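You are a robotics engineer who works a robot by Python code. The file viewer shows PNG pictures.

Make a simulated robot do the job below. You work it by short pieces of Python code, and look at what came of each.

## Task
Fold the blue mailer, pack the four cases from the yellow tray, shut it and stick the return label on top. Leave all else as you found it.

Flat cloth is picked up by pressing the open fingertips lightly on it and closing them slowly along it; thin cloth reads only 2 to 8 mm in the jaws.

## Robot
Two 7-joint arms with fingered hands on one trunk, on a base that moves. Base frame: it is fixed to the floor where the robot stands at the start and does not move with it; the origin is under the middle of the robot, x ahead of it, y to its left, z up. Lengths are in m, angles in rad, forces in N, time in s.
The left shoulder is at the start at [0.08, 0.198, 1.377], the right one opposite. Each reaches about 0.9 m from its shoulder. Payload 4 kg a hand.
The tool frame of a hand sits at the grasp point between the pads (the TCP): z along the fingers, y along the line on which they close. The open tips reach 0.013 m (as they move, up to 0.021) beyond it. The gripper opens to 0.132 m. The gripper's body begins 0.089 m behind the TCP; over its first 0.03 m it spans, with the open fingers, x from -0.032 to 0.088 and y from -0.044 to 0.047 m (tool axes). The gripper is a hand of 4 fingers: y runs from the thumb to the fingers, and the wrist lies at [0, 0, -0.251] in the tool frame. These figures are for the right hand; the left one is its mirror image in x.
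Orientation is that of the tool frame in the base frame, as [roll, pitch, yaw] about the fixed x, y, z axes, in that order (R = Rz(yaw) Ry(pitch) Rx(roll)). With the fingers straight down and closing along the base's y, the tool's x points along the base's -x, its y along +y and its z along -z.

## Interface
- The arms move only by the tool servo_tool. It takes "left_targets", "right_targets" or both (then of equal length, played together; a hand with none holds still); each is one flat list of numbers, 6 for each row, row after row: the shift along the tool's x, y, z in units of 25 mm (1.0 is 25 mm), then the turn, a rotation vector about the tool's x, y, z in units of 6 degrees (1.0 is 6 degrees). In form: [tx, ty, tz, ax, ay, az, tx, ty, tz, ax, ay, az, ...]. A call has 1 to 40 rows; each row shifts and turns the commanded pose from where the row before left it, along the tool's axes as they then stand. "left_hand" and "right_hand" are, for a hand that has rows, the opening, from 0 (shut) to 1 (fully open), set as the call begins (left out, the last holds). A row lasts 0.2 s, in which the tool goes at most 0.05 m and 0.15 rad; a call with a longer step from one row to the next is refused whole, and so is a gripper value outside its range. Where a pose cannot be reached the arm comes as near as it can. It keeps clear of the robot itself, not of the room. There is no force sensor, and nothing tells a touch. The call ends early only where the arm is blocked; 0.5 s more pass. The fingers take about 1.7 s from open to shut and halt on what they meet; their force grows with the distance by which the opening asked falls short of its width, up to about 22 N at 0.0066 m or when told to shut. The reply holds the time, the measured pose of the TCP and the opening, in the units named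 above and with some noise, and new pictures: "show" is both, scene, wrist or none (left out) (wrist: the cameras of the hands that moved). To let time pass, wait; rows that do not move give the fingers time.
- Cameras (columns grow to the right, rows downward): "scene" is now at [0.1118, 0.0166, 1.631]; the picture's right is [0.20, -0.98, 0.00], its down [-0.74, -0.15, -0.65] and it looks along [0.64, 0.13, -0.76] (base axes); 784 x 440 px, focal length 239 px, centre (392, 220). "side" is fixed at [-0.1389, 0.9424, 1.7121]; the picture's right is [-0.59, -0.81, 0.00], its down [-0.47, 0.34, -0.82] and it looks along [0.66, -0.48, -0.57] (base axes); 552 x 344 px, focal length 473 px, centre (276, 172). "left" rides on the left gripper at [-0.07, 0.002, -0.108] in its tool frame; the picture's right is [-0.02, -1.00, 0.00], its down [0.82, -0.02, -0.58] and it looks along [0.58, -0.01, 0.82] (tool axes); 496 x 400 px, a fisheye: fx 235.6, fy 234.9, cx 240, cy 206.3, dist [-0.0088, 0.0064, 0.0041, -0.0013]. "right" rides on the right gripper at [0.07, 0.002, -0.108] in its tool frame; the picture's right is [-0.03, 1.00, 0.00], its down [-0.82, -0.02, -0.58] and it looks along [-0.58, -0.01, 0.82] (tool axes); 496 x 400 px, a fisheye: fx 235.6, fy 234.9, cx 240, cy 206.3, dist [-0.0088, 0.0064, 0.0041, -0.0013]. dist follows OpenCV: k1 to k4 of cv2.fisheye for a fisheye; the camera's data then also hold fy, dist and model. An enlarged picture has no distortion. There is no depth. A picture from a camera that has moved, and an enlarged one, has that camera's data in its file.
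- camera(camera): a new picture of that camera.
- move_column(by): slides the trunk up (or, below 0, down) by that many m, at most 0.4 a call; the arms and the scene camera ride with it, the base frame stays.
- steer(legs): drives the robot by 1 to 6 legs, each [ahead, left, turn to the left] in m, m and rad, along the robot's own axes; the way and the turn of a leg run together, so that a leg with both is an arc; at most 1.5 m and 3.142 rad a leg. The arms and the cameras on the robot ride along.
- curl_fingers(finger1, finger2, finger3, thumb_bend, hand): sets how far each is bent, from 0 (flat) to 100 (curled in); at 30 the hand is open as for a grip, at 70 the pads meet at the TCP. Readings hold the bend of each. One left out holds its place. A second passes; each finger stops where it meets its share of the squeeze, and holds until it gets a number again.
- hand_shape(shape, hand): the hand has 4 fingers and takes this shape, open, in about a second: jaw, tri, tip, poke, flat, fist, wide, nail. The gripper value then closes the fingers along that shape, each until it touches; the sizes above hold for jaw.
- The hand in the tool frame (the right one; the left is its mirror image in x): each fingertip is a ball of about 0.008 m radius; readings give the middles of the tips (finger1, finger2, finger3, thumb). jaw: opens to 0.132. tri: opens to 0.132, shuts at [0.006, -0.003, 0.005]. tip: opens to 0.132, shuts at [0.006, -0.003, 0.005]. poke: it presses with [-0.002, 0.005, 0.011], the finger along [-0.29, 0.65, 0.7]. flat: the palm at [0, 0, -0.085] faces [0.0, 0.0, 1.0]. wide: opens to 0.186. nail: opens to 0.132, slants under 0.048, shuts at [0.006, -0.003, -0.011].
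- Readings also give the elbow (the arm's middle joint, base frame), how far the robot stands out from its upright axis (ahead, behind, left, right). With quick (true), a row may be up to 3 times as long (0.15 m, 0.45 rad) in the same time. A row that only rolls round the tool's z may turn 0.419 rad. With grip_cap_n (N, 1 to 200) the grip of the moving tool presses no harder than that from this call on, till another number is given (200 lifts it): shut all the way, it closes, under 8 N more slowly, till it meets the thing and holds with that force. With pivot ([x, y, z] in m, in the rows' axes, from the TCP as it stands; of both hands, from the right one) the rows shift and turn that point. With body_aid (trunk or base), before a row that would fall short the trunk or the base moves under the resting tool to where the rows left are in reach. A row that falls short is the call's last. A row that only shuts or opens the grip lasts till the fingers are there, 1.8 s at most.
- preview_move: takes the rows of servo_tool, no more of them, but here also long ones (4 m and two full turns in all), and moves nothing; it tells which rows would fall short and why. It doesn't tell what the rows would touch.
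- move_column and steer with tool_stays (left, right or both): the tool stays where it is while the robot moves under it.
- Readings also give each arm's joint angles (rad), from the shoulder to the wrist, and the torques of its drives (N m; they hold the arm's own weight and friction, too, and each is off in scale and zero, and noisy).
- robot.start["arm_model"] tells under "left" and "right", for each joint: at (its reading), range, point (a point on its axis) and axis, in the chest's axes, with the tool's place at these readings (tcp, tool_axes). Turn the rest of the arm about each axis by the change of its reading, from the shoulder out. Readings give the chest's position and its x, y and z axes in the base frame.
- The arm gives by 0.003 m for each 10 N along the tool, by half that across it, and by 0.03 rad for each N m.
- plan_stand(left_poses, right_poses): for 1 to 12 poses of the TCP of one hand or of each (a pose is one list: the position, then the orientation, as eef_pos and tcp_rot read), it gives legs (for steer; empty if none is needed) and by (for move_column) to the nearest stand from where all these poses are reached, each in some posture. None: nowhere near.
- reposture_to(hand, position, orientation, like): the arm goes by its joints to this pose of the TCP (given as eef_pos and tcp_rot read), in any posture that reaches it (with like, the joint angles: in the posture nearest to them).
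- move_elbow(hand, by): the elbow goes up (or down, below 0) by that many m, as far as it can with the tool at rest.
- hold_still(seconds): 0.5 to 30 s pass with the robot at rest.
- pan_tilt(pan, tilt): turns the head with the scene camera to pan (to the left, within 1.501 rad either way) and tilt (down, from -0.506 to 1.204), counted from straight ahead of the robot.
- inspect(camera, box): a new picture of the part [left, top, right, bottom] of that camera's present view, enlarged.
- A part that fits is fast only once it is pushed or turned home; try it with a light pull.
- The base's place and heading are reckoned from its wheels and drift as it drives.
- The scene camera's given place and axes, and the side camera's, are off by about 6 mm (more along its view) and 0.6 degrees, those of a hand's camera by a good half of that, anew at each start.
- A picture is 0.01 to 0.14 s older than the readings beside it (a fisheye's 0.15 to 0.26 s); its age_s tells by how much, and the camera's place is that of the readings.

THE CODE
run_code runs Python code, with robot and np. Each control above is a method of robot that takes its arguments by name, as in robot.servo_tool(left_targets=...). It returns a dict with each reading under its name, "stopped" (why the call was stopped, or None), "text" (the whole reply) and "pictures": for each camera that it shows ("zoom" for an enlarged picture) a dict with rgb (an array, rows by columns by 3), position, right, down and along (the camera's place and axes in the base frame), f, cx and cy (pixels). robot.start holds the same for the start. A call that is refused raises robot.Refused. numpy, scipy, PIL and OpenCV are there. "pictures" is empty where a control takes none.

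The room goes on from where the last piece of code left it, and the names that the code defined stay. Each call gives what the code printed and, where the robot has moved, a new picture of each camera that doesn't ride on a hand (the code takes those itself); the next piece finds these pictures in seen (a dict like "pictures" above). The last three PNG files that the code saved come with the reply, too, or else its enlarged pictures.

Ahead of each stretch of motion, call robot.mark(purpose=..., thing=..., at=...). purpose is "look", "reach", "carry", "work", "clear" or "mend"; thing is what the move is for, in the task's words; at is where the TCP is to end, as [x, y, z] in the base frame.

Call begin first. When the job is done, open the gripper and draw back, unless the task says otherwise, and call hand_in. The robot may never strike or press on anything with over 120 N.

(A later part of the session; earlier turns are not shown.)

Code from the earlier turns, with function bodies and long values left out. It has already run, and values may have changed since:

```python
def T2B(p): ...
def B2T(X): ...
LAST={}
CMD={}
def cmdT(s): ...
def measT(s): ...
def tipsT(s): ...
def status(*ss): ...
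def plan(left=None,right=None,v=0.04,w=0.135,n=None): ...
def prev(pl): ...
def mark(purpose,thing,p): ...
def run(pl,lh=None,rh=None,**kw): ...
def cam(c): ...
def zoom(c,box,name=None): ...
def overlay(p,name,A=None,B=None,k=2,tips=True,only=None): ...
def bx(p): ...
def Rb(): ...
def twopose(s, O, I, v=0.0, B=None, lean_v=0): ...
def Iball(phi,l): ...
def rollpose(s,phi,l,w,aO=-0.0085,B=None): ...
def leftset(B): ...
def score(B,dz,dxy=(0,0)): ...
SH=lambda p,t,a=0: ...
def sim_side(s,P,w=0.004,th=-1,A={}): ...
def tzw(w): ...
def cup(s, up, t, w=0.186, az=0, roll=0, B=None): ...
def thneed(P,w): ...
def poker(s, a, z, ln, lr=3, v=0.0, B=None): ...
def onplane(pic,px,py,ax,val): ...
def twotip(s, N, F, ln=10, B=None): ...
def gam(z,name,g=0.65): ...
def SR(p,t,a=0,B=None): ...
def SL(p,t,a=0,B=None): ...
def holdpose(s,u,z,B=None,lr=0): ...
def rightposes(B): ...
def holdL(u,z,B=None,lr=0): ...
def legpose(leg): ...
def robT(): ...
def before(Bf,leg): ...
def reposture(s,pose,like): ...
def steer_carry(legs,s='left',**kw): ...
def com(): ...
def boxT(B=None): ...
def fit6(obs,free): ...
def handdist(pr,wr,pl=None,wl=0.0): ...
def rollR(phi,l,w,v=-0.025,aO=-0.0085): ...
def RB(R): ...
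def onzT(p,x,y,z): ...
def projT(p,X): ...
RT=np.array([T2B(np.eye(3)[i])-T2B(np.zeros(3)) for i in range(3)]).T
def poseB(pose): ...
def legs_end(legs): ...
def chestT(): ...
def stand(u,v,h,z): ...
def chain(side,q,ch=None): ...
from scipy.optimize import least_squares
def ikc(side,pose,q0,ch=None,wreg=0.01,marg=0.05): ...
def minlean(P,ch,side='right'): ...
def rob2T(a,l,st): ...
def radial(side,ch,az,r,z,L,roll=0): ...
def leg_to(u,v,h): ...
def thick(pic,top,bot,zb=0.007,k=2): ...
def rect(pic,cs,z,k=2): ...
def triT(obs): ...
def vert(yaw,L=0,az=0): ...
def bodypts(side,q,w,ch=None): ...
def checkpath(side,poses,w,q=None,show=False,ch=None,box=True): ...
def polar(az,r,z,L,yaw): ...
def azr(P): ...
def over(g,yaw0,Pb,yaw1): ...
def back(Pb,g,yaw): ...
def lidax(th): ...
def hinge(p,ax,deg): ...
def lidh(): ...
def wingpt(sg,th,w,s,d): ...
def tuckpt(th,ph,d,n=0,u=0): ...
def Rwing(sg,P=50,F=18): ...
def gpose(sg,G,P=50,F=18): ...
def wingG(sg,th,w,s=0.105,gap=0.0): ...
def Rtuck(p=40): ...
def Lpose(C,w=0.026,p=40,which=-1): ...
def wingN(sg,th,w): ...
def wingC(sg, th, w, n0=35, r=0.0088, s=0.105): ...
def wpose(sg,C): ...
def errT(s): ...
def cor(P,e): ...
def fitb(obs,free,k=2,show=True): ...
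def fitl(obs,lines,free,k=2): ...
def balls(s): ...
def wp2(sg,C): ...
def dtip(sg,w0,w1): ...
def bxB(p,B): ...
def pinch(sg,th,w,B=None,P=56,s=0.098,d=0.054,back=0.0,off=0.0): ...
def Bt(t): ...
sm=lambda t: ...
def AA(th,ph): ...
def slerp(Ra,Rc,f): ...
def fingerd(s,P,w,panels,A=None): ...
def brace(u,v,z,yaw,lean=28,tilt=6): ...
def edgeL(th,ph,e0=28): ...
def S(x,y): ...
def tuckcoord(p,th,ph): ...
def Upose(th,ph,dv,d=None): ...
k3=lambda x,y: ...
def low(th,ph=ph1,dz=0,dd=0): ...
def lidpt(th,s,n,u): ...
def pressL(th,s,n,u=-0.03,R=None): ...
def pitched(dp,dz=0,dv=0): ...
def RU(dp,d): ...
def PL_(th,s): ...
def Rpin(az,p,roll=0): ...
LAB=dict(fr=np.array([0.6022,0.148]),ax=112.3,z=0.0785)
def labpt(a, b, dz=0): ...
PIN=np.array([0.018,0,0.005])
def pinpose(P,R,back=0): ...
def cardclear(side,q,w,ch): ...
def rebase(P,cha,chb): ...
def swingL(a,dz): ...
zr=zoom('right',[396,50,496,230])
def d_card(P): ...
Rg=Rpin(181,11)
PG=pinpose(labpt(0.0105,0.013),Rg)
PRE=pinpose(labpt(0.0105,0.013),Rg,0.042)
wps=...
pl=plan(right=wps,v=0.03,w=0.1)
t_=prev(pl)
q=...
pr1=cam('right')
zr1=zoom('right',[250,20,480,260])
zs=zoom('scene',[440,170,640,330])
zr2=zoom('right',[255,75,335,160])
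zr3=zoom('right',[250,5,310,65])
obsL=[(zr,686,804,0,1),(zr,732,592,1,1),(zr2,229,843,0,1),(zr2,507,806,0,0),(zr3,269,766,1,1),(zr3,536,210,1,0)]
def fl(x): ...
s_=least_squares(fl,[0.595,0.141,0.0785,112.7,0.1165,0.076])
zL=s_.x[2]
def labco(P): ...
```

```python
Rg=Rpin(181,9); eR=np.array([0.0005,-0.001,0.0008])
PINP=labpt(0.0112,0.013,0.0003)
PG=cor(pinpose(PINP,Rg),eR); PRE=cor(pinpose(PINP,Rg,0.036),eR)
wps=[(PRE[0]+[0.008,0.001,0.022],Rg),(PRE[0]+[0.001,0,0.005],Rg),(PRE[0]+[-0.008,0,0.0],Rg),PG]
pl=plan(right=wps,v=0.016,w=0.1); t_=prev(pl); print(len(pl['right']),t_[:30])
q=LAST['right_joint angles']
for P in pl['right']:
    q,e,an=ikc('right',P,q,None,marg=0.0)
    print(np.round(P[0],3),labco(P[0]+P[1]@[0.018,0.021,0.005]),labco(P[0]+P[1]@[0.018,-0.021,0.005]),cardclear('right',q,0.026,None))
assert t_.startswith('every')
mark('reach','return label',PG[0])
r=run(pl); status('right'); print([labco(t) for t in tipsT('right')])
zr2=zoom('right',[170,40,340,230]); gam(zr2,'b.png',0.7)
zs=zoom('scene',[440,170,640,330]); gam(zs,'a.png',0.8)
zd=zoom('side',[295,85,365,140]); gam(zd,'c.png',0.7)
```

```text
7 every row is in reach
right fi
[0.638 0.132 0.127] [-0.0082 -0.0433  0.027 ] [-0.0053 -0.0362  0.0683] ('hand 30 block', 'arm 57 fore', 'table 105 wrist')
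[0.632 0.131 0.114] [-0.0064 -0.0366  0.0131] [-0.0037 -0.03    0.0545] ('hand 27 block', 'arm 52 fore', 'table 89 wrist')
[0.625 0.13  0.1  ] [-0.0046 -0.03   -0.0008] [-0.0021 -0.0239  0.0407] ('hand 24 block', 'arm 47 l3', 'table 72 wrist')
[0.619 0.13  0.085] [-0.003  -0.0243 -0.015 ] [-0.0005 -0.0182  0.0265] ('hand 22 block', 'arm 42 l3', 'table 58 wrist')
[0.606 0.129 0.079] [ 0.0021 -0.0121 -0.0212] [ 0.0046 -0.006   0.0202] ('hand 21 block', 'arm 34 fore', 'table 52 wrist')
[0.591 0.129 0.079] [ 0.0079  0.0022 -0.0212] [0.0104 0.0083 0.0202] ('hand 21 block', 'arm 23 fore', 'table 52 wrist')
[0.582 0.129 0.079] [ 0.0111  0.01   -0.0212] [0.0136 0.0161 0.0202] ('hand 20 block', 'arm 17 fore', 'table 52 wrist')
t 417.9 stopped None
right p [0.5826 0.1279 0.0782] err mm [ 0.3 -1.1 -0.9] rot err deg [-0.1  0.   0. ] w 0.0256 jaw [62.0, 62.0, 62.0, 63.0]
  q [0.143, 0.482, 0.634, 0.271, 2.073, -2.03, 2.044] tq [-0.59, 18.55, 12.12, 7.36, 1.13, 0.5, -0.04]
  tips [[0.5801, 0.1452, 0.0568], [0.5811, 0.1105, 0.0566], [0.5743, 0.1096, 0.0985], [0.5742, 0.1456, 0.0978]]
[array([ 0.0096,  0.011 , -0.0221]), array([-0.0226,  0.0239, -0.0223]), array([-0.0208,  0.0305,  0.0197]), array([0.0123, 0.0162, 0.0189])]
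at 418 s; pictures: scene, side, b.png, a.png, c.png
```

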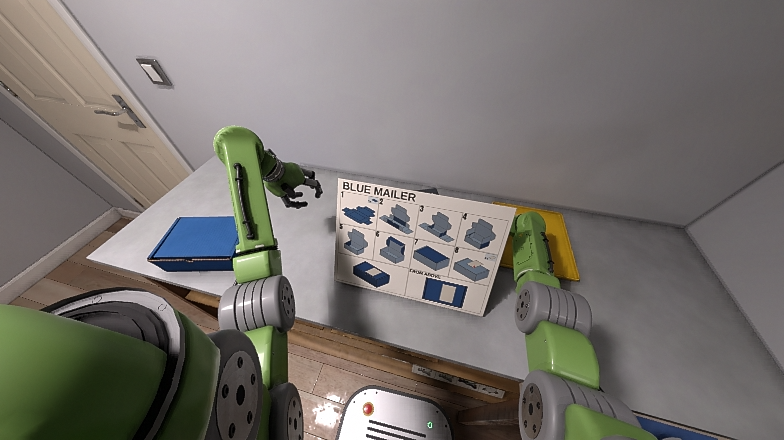

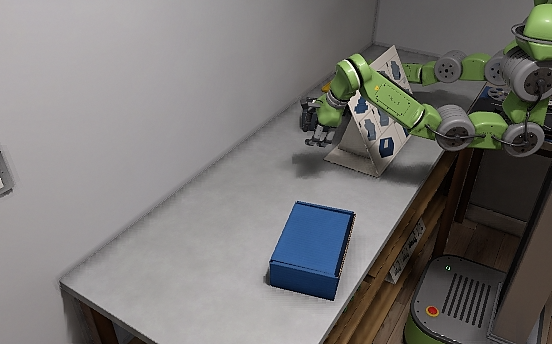

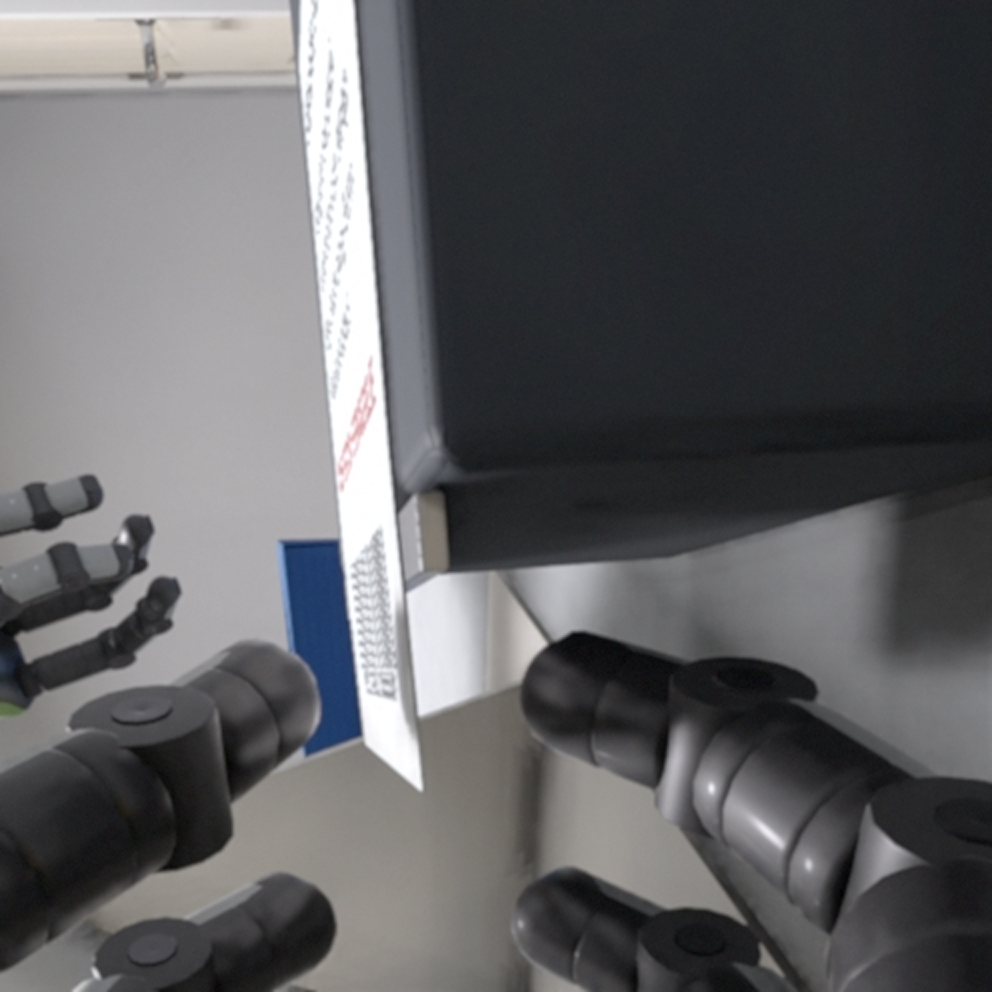

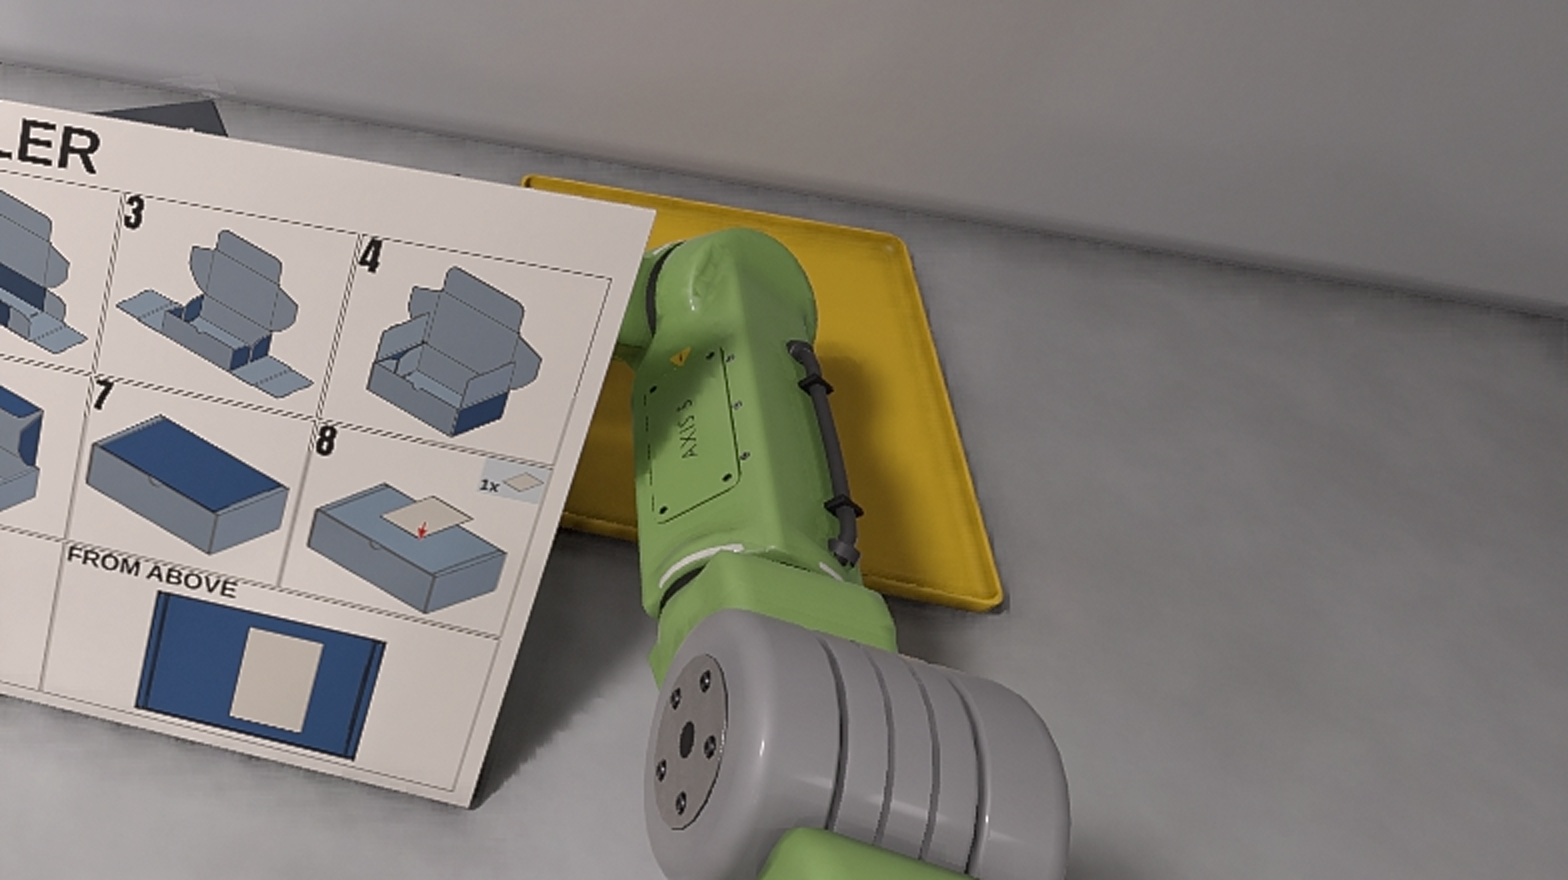

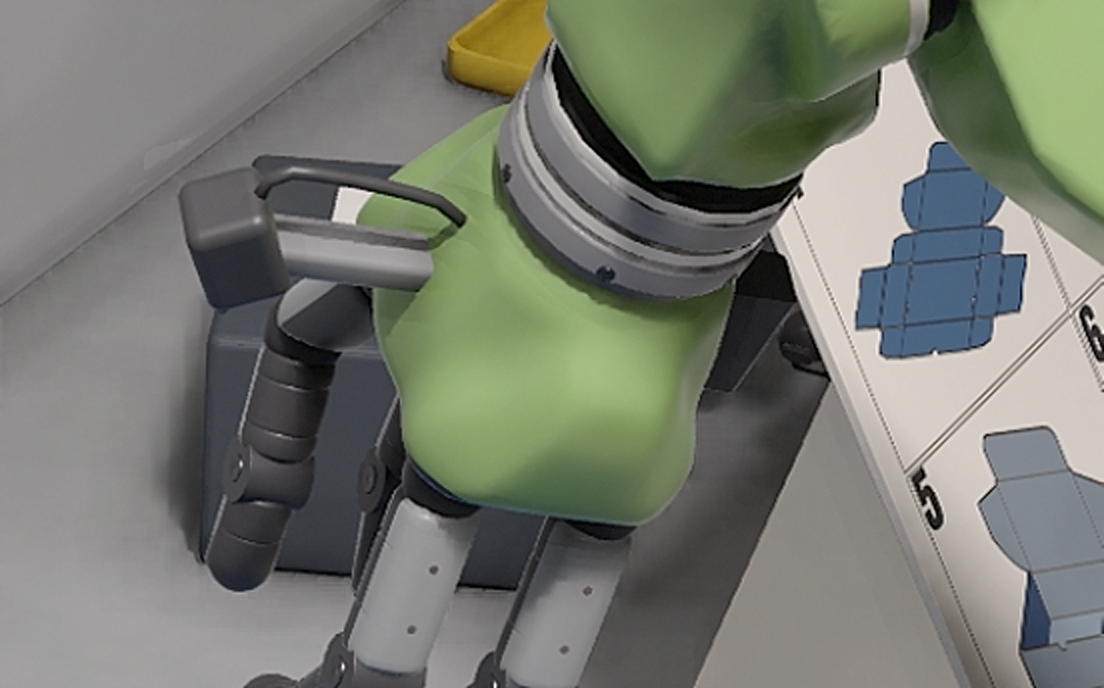

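```python
p0,R0c=cmdT('right'); PC=(p0+[0,0.0005,0.0023],R0c)
mark('reach','return label',PC[0])
r=run({'right':[PC]*5},rh=0.0,grip_cap_n=16); status('right'); print([labco(t) for t in tipsT('right')])
zr2=zoom('right',[170,40,340,230]); gam(zr2,'b.png',0.7)
pr=cam('right'); gam(pr,'c.png')
```

```text
t 419.4 stopped None
right p [0.5815 0.1276 0.0809] err mm [-0.8 -1.8 -0.5] rot err deg [-0.   0.1  0. ] w 0.0 jaw [70.0, 71.0, 71.0, 70.0]
  q [0.143, 0.478, 0.642, 0.272, 2.075, -2.03, 2.051] tq [-0.42, 17.7, 11.19, 7.59, 0.92, 0.51, -0.04]
  tips [[0.5764, 0.1457, 0.0743], [0.5789, 0.1107, 0.0747], [0.5764, 0.1091, 0.085], [0.576, 0.1461, 0.0869]]
[array([ 0.0115,  0.0142, -0.0046]), array([-0.0216,  0.0258, -0.0042]), array([-0.022 ,  0.0287,  0.0062]), array([0.0121, 0.0143, 0.008 ])]
at 419 s; pictures: scene, side, b.png, c.png
```

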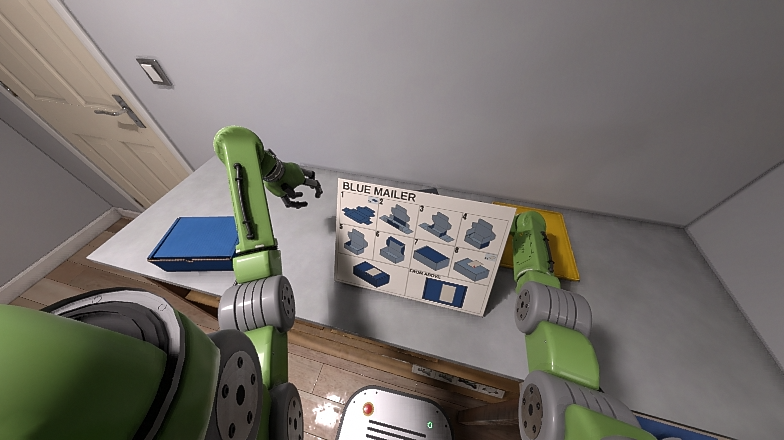

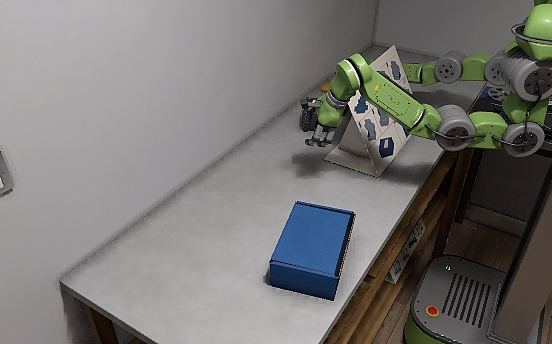

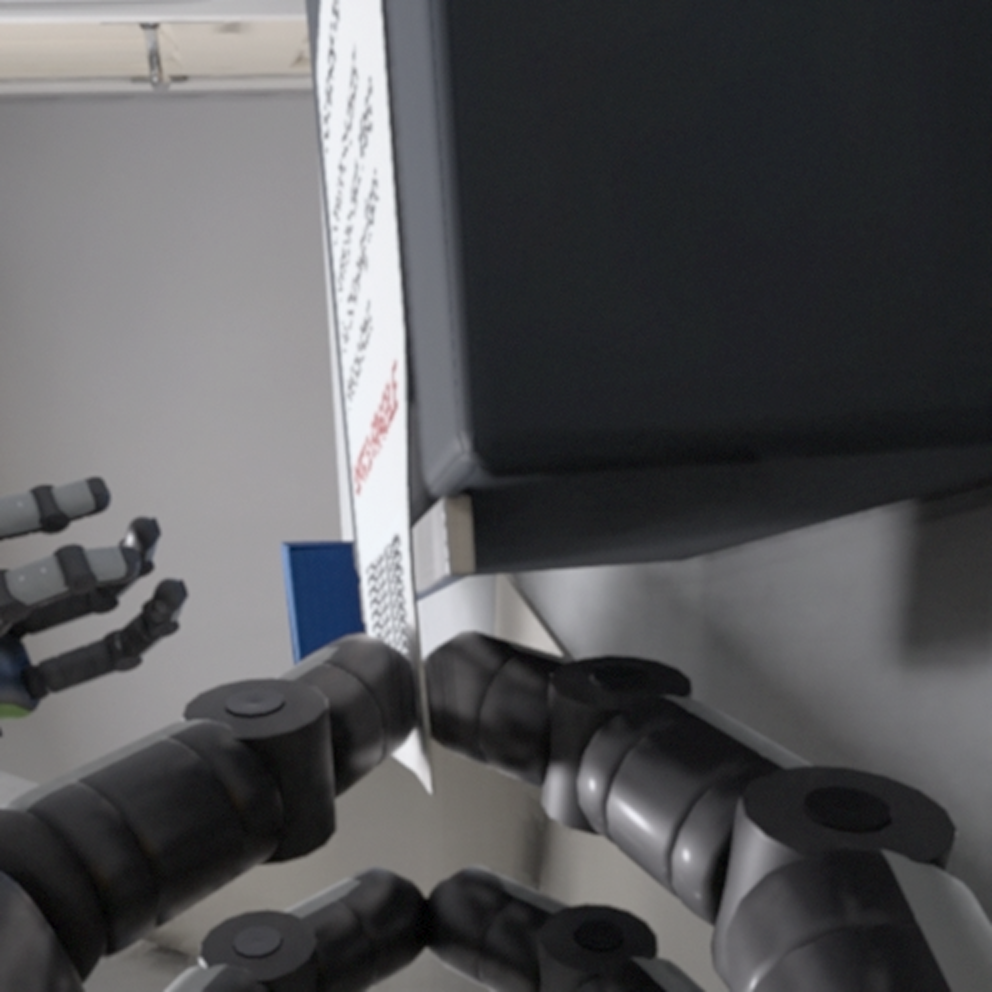

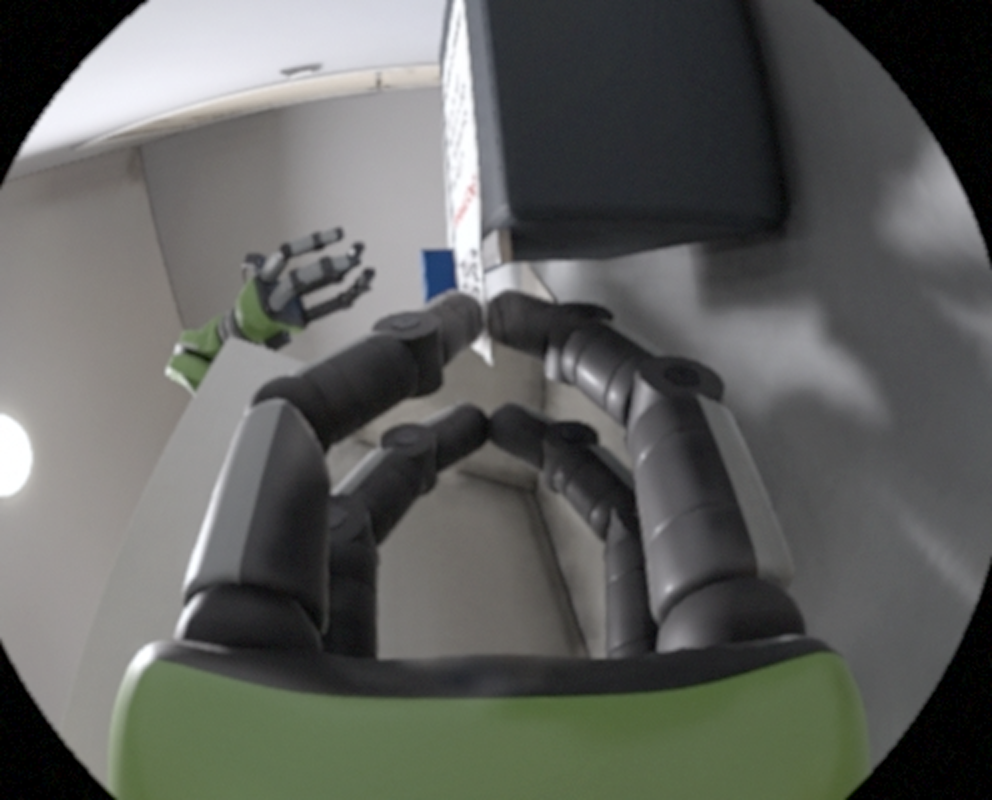

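```python
p0,R0c=cmdT('right'); PEEL0=p0.copy()
def peel(dv,dz,roll=0,du=0,p=9):
    R=Rpin(181,p,roll); return (PEEL0+R0c@PIN+[du,dv,dz]-R@PIN,R)
wps=[peel(0.002,0.010,3),peel(0.007,0.023,6),peel(0.014,0.04,8)]
pl=plan(right=wps,v=0.008,w=0.06); t_=prev(pl); print(len(pl['right']),t_[:30]); assert t_.startswith('every')
mark('work','return label',peel(0.035,0.1)[0])
r=run(pl); status('right')
pr=cam('right'); gam(pr,'c.png')
zr2=zoom('right',[170,0,400,230]); gam(zr2,'b.png',0.7)
zs=zoom('scene',[400,170,500,230]); gam(zs,'a.png',0.8)
```

```text
7 every row is in reach
right fi
t 421.3 stopped None
right p [0.5827 0.1435 0.1242] err mm [ 0.8 -0.1  0.3] rot err deg [ 0.3 -0.2 -0.1] w 0.0 jaw [71.0, 71.0, 72.0, 70.0]
  q [0.14, 0.499, 0.723, 0.257, 2.087, -2.042, 2.278] tq [-0.86, 18.07, 11.47, 7.41, 0.97, 0.67, -0.09]
  tips [[0.579, 0.1607, 0.1159], [0.5805, 0.1241, 0.1213], [0.5771, 0.1258, 0.1306], [0.5778, 0.1627, 0.1263]]
at 421 s; pictures: scene, side, c.png, b.png, a.png
```

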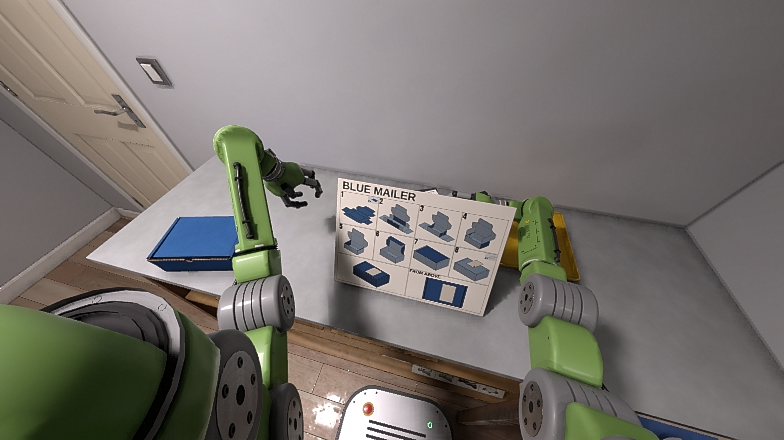

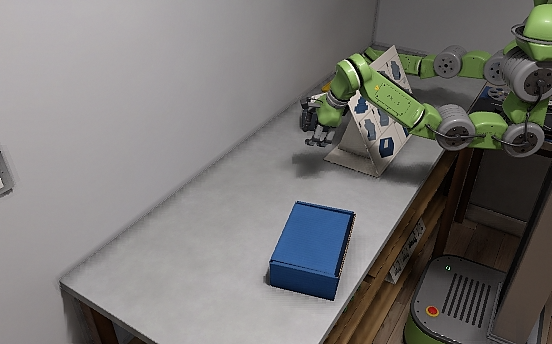

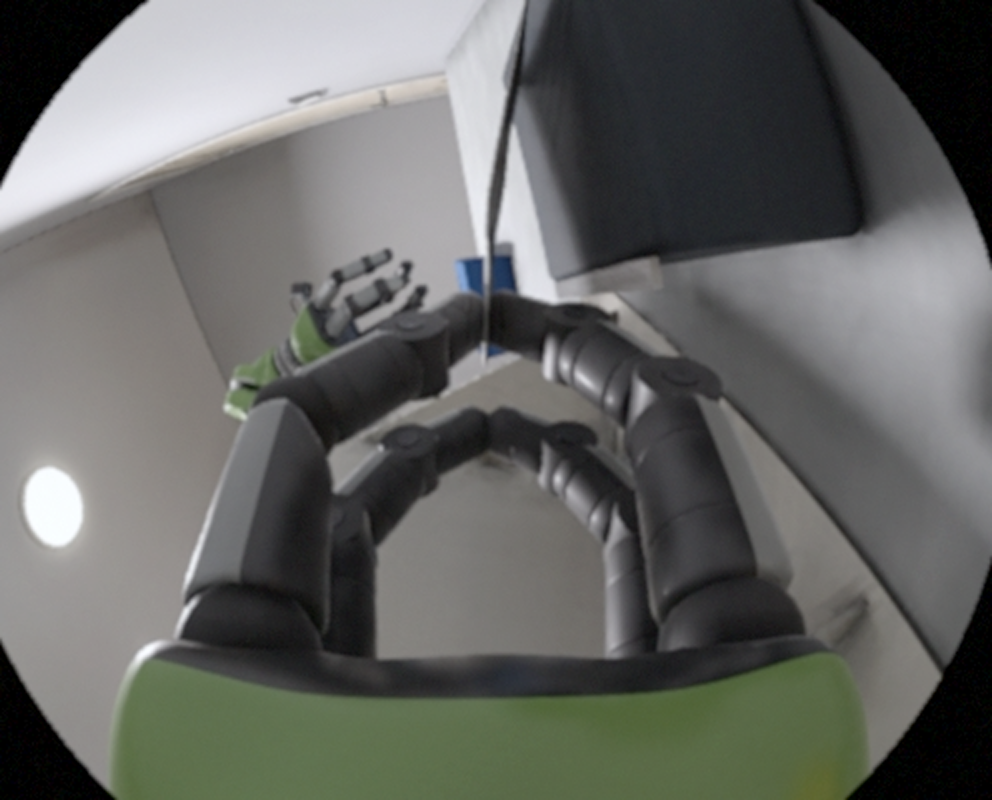

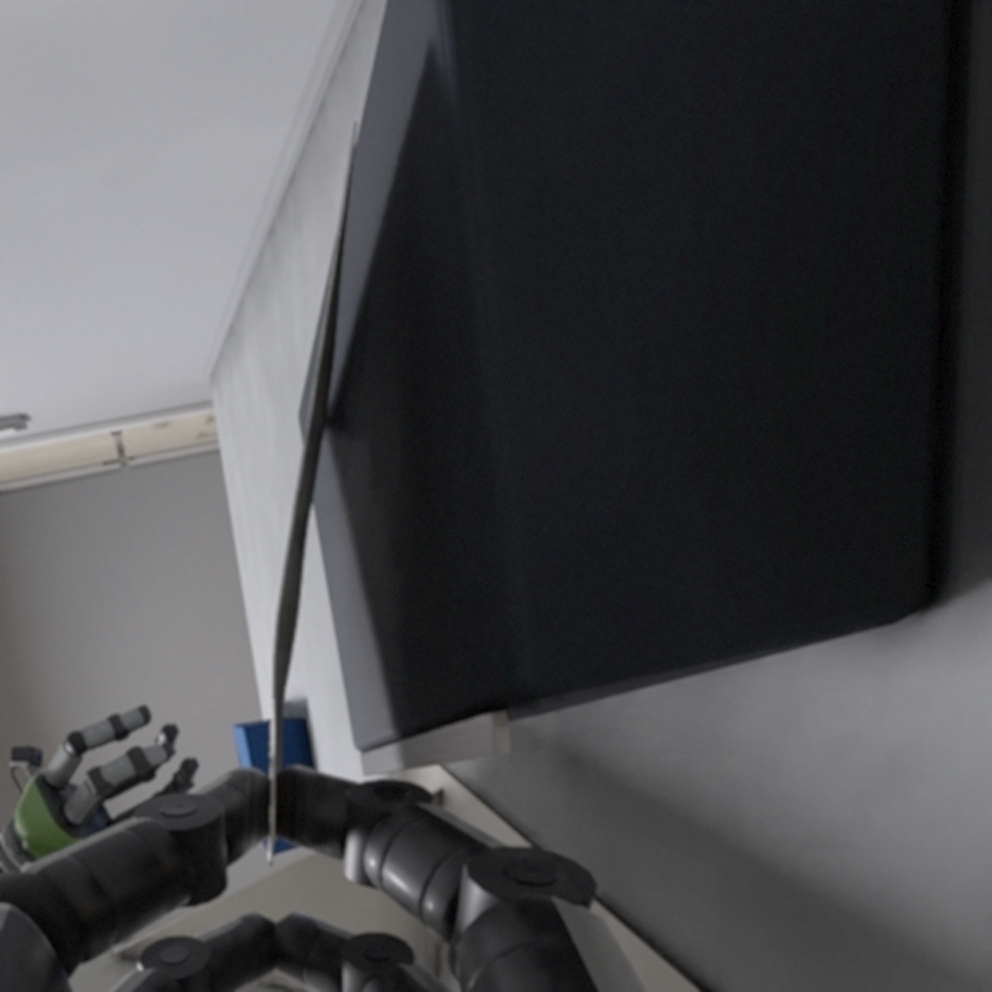

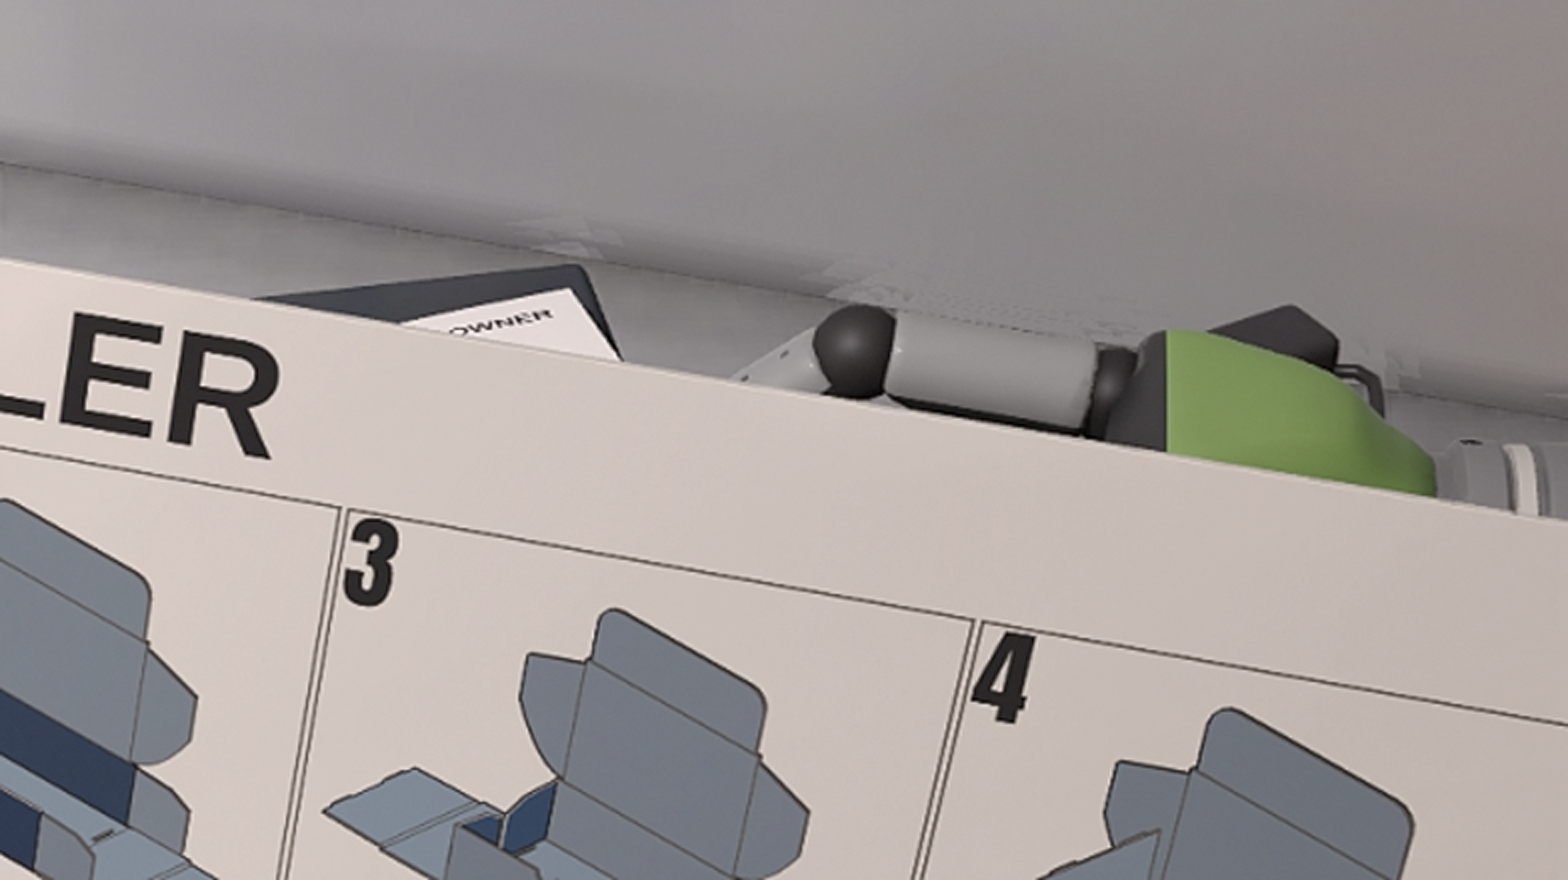

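```python
wps=[peel(0.018,0.055,7,0.003),peel(0.02,0.08,5,0.012),(np.array([0.615,0.148,0.22]),Rpin(179,7,0)),(np.array([0.635,0.143,0.295]),Rpin(176,3,-6)),(np.array([0.645,0.125,0.352]),Rpin(173,-1,-10)),(np.array([0.643,0.08,0.374]),Rpin(171,-4,-13)),(np.array([0.64,0.04,0.376]),Rpin(170,-4,-14))]
plA=plan(right=wps[:2],v=0.012,w=0.06)['right'][:-1]
CM=dict(CMD); CMD['right']=(T2B(plA[-1][0]),RT@plA[-1][1]); plB=plan(right=wps[1:],v=0.027,w=0.08)['right']; CMD.update(CM)
pl={'right':plA+plB}; t_=prev(pl); print(len(pl['right']),t_[:30])
q=LAST['right_joint angles']
for P in pl['right']:
    q,e,an=ikc('right',P,q,None,marg=0.0)
    print(np.round(P[0],3),np.round(q,2),round(e*1000,1),cardclear('right',q,0.0,None))
assert t_.startswith('every')
mark('carry','return label',bx([0.045,-0.05,0.11]))
r=run(pl); status('right')
pr=cam('right'); gam(pr,'c.png')
zs=zoom('scene',[410,110,560,215]); gam(zs,'a.png',0.8)
zd=zoom('side',[345,0,425,60]); gam(zd,'b.png',0.8)
```

```text
16 every row is in reach
right fi
[0.583 0.145 0.129] [ 0.14  0.54  0.69  0.24  2.09 -2.05  2.28] 0.0 ('hand 44 block', 'arm 18 fore', 'table 102 wrist')
[0.585 0.148 0.139] [ 0.14  0.55  0.7   0.24  2.1  -2.06  2.29] 0.0 ('hand 47 block', 'arm 20 fore', 'table 112 wrist')
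[0.589 0.148 0.148] [ 0.15  0.54  0.73  0.25  2.11 -2.07  2.3 ] 0.0 ('hand 48 block', 'arm 23 fore', 'table 121 wrist')
[0.592 0.149 0.158] [ 0.16  0.54  0.75  0.25  2.12 -2.08  2.32] 0.0 ('hand 50 block', 'arm 25 fore', 'table 131 wrist')
[0.597 0.149 0.171] [ 0.17  0.53  0.78  0.26  2.13 -2.1   2.34] 0.0 ('hand 50 block', 'arm 30 fore', 'table 143 wrist')
[0.606 0.149 0.196] [ 0.18  0.49  0.85  0.28  2.17 -2.12  2.37] 0.0 ('hand 49 block', 'arm 39 fore', 'table 159 l3')
[0.615 0.148 0.221] [ 0.2   0.47  0.91  0.3   2.2  -2.13  2.4 ] 0.0 ('hand 48 block', 'arm 47 fore', 'table 168 l3')
[0.622 0.146 0.247] [ 0.22  0.44  0.97  0.33  2.23 -2.13  2.42] 0.0 ('hand 46 block', 'arm 54 fore', 'table 177 l3')
[0.629 0.144 0.273] [ 0.23  0.42  1.02  0.36  2.26 -2.12  2.44] 0.0 ('hand 46 block', 'arm 62 fore', 'table 185 l3')
[0.636 0.142 0.298] [ 0.25  0.4   1.07  0.38  2.28 -2.11  2.45] 0.0 ('hand 54 block', 'arm 70 fore', 'table 187 l2')
[0.64  0.134 0.323] [ 0.26  0.34  1.14  0.43  2.3  -2.08  2.47] 0.0 ('hand 53 body', 'arm 78 fore', 'table 185 l2')
[0.644 0.126 0.348] [ 0.27  0.29  1.2   0.47  2.31 -2.04  2.48] 0.0 ('hand 55 body', 'arm 87 fore', 'table 183 l2')
[0.644 0.105 0.362] [ 0.28  0.16  1.3   0.57  2.32 -2.01  2.49] 0.0 ('hand 48 body', 'arm 93 fore', 'table 179 l2')
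[0.643 0.081 0.374] [ 0.29  0.02  1.38  0.67  2.32 -1.97  2.5 ] 0.0 ('hand 48 body', 'arm 102 fore', 'table 174 l2')
[0.641 0.055 0.375] [ 0.3  -0.12  1.46  0.77  2.32 -1.96  2.52] 0.0 ('hand 50 far+f0', 'arm 112 fore', 'table 165 l2')
[0.64  0.04  0.376] [ 0.31 -0.2   1.5   0.84  2.32 -1.96  2.54] 0.0 ('hand 55 far+f0', 'arm 117 fore', 'table 160 l2')
t 424.9 stopped None
right p [0.6412 0.0388 0.3768] err mm [ 1.2 -1.2  0.8] rot err deg [ 0.   0.2 -0.2] w 0.0 jaw [71.0, 71.0, 72.0, 70.0]
  q [0.314, -0.23, 1.552, 0.805, 2.323, -1.965, 2.527] tq [-0.12, 11.53, 10.98, 7.26, 0.92, 0.91, 0.0]
  tips [[0.6398, 0.0582, 0.3764], [0.6346, 0.0226, 0.3676], [0.6332, 0.0209, 0.3774], [0.6407, 0.056, 0.3869]]
at 425 s; pictures: scene, side, c.png, a.png, b.png
```

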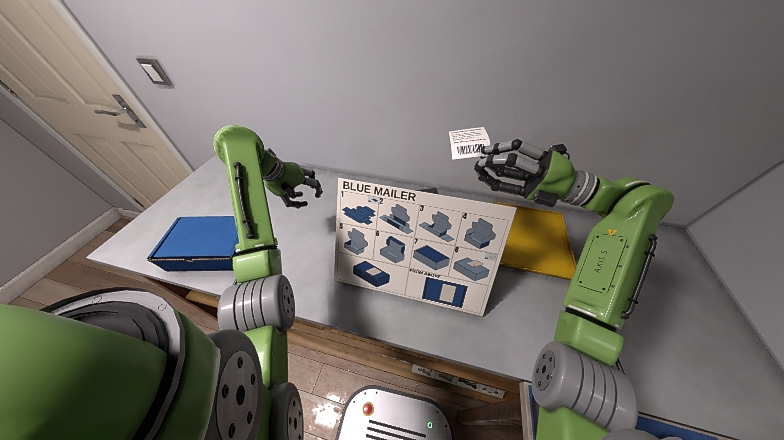

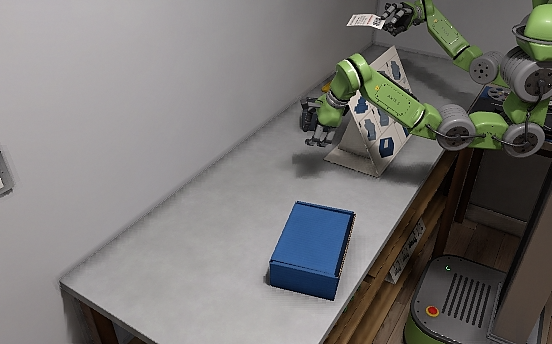

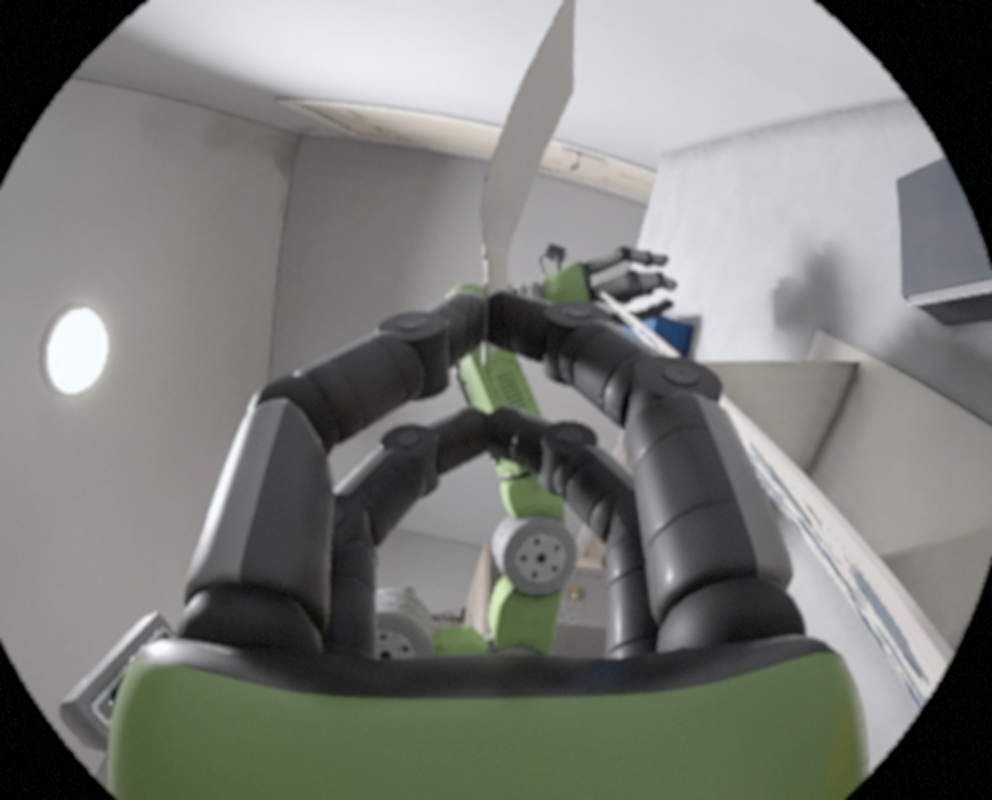

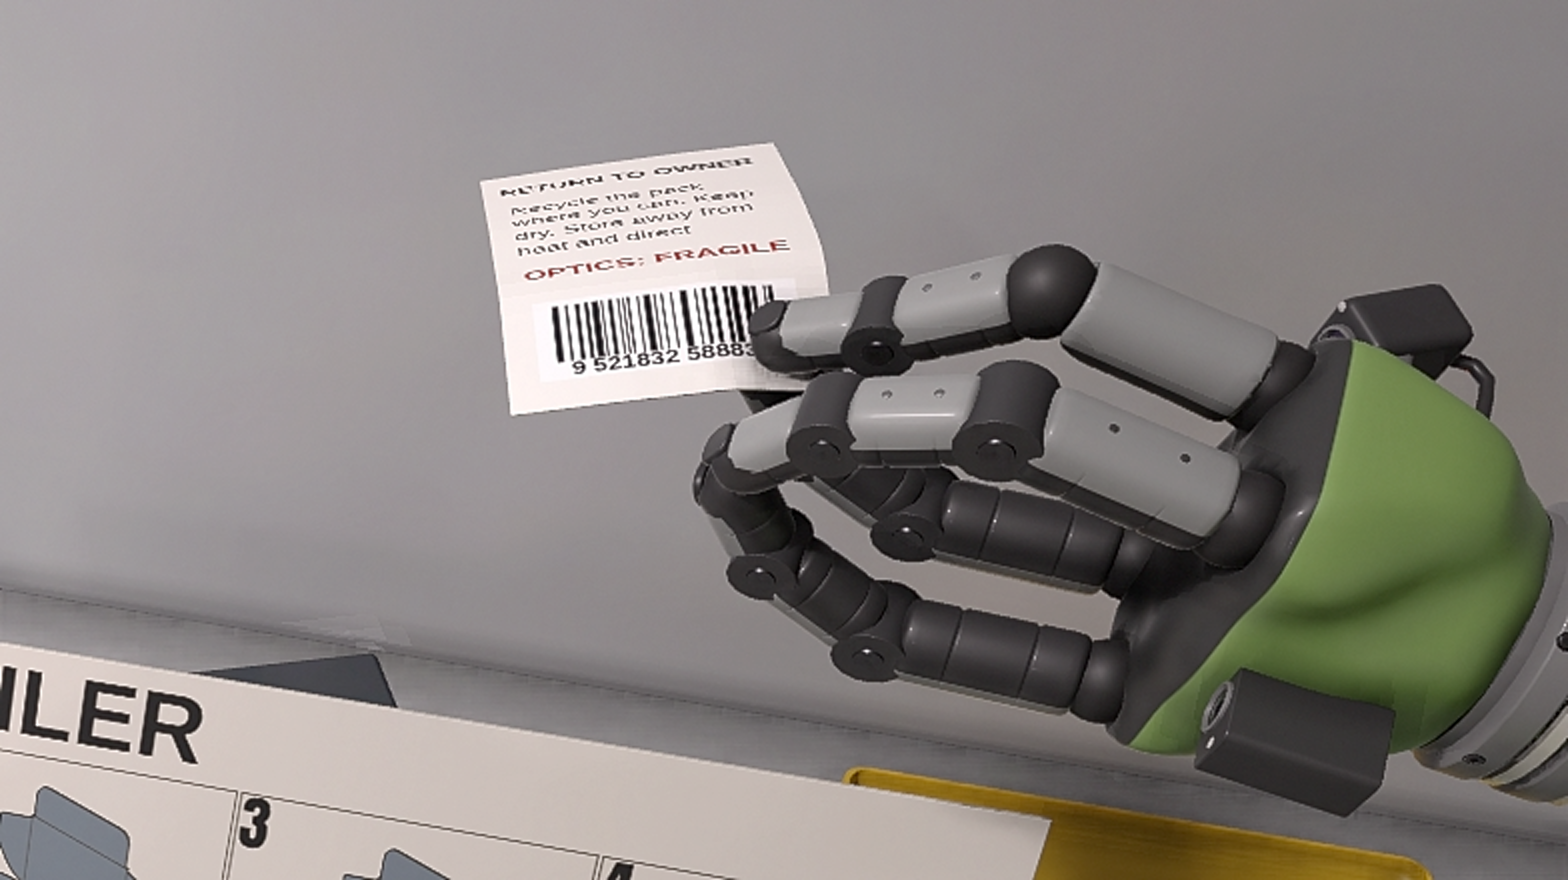

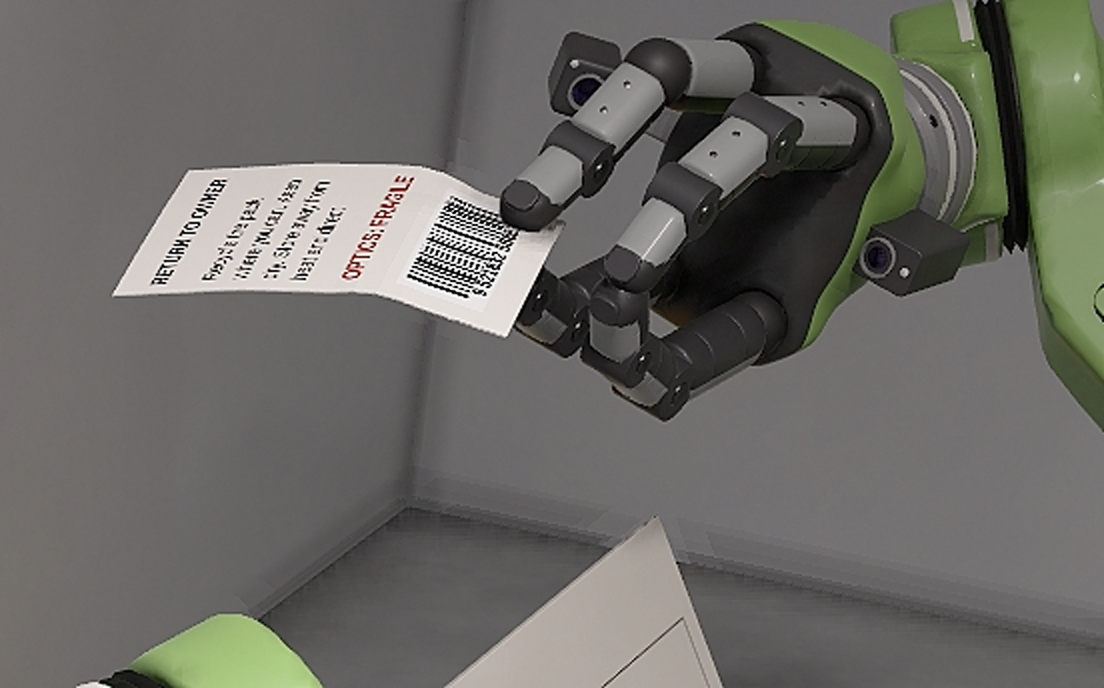

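```python
pm,Rm=measT('right')
def tool(P): return np.round(Rm.T@(P-pm),4)
# side picture: shift found from the thumb tip
tp=tipsT('right'); print('thumb in side',projT(zd,tp[3])*2,'f3',projT(zd,tp[2])*2,'thumb in scene',projT(zs,tp[3])*2,projT(zs,tp[2])*2)
overlay(zd,'b.png',only=('lid',)); overlay(zs,'a.png',only=('lid',))
zr=zoom('right',[200,0,330,200]); gam(zr,'c.png',0.9)
```

```text
thumb in side [532.1826 213.3125] f3 [636.1244 275.1934] thumb in scene [778.6843 347.9847] [732.7631 465.3671]
at 425 s; pictures: b.png, a.png, c.png
```

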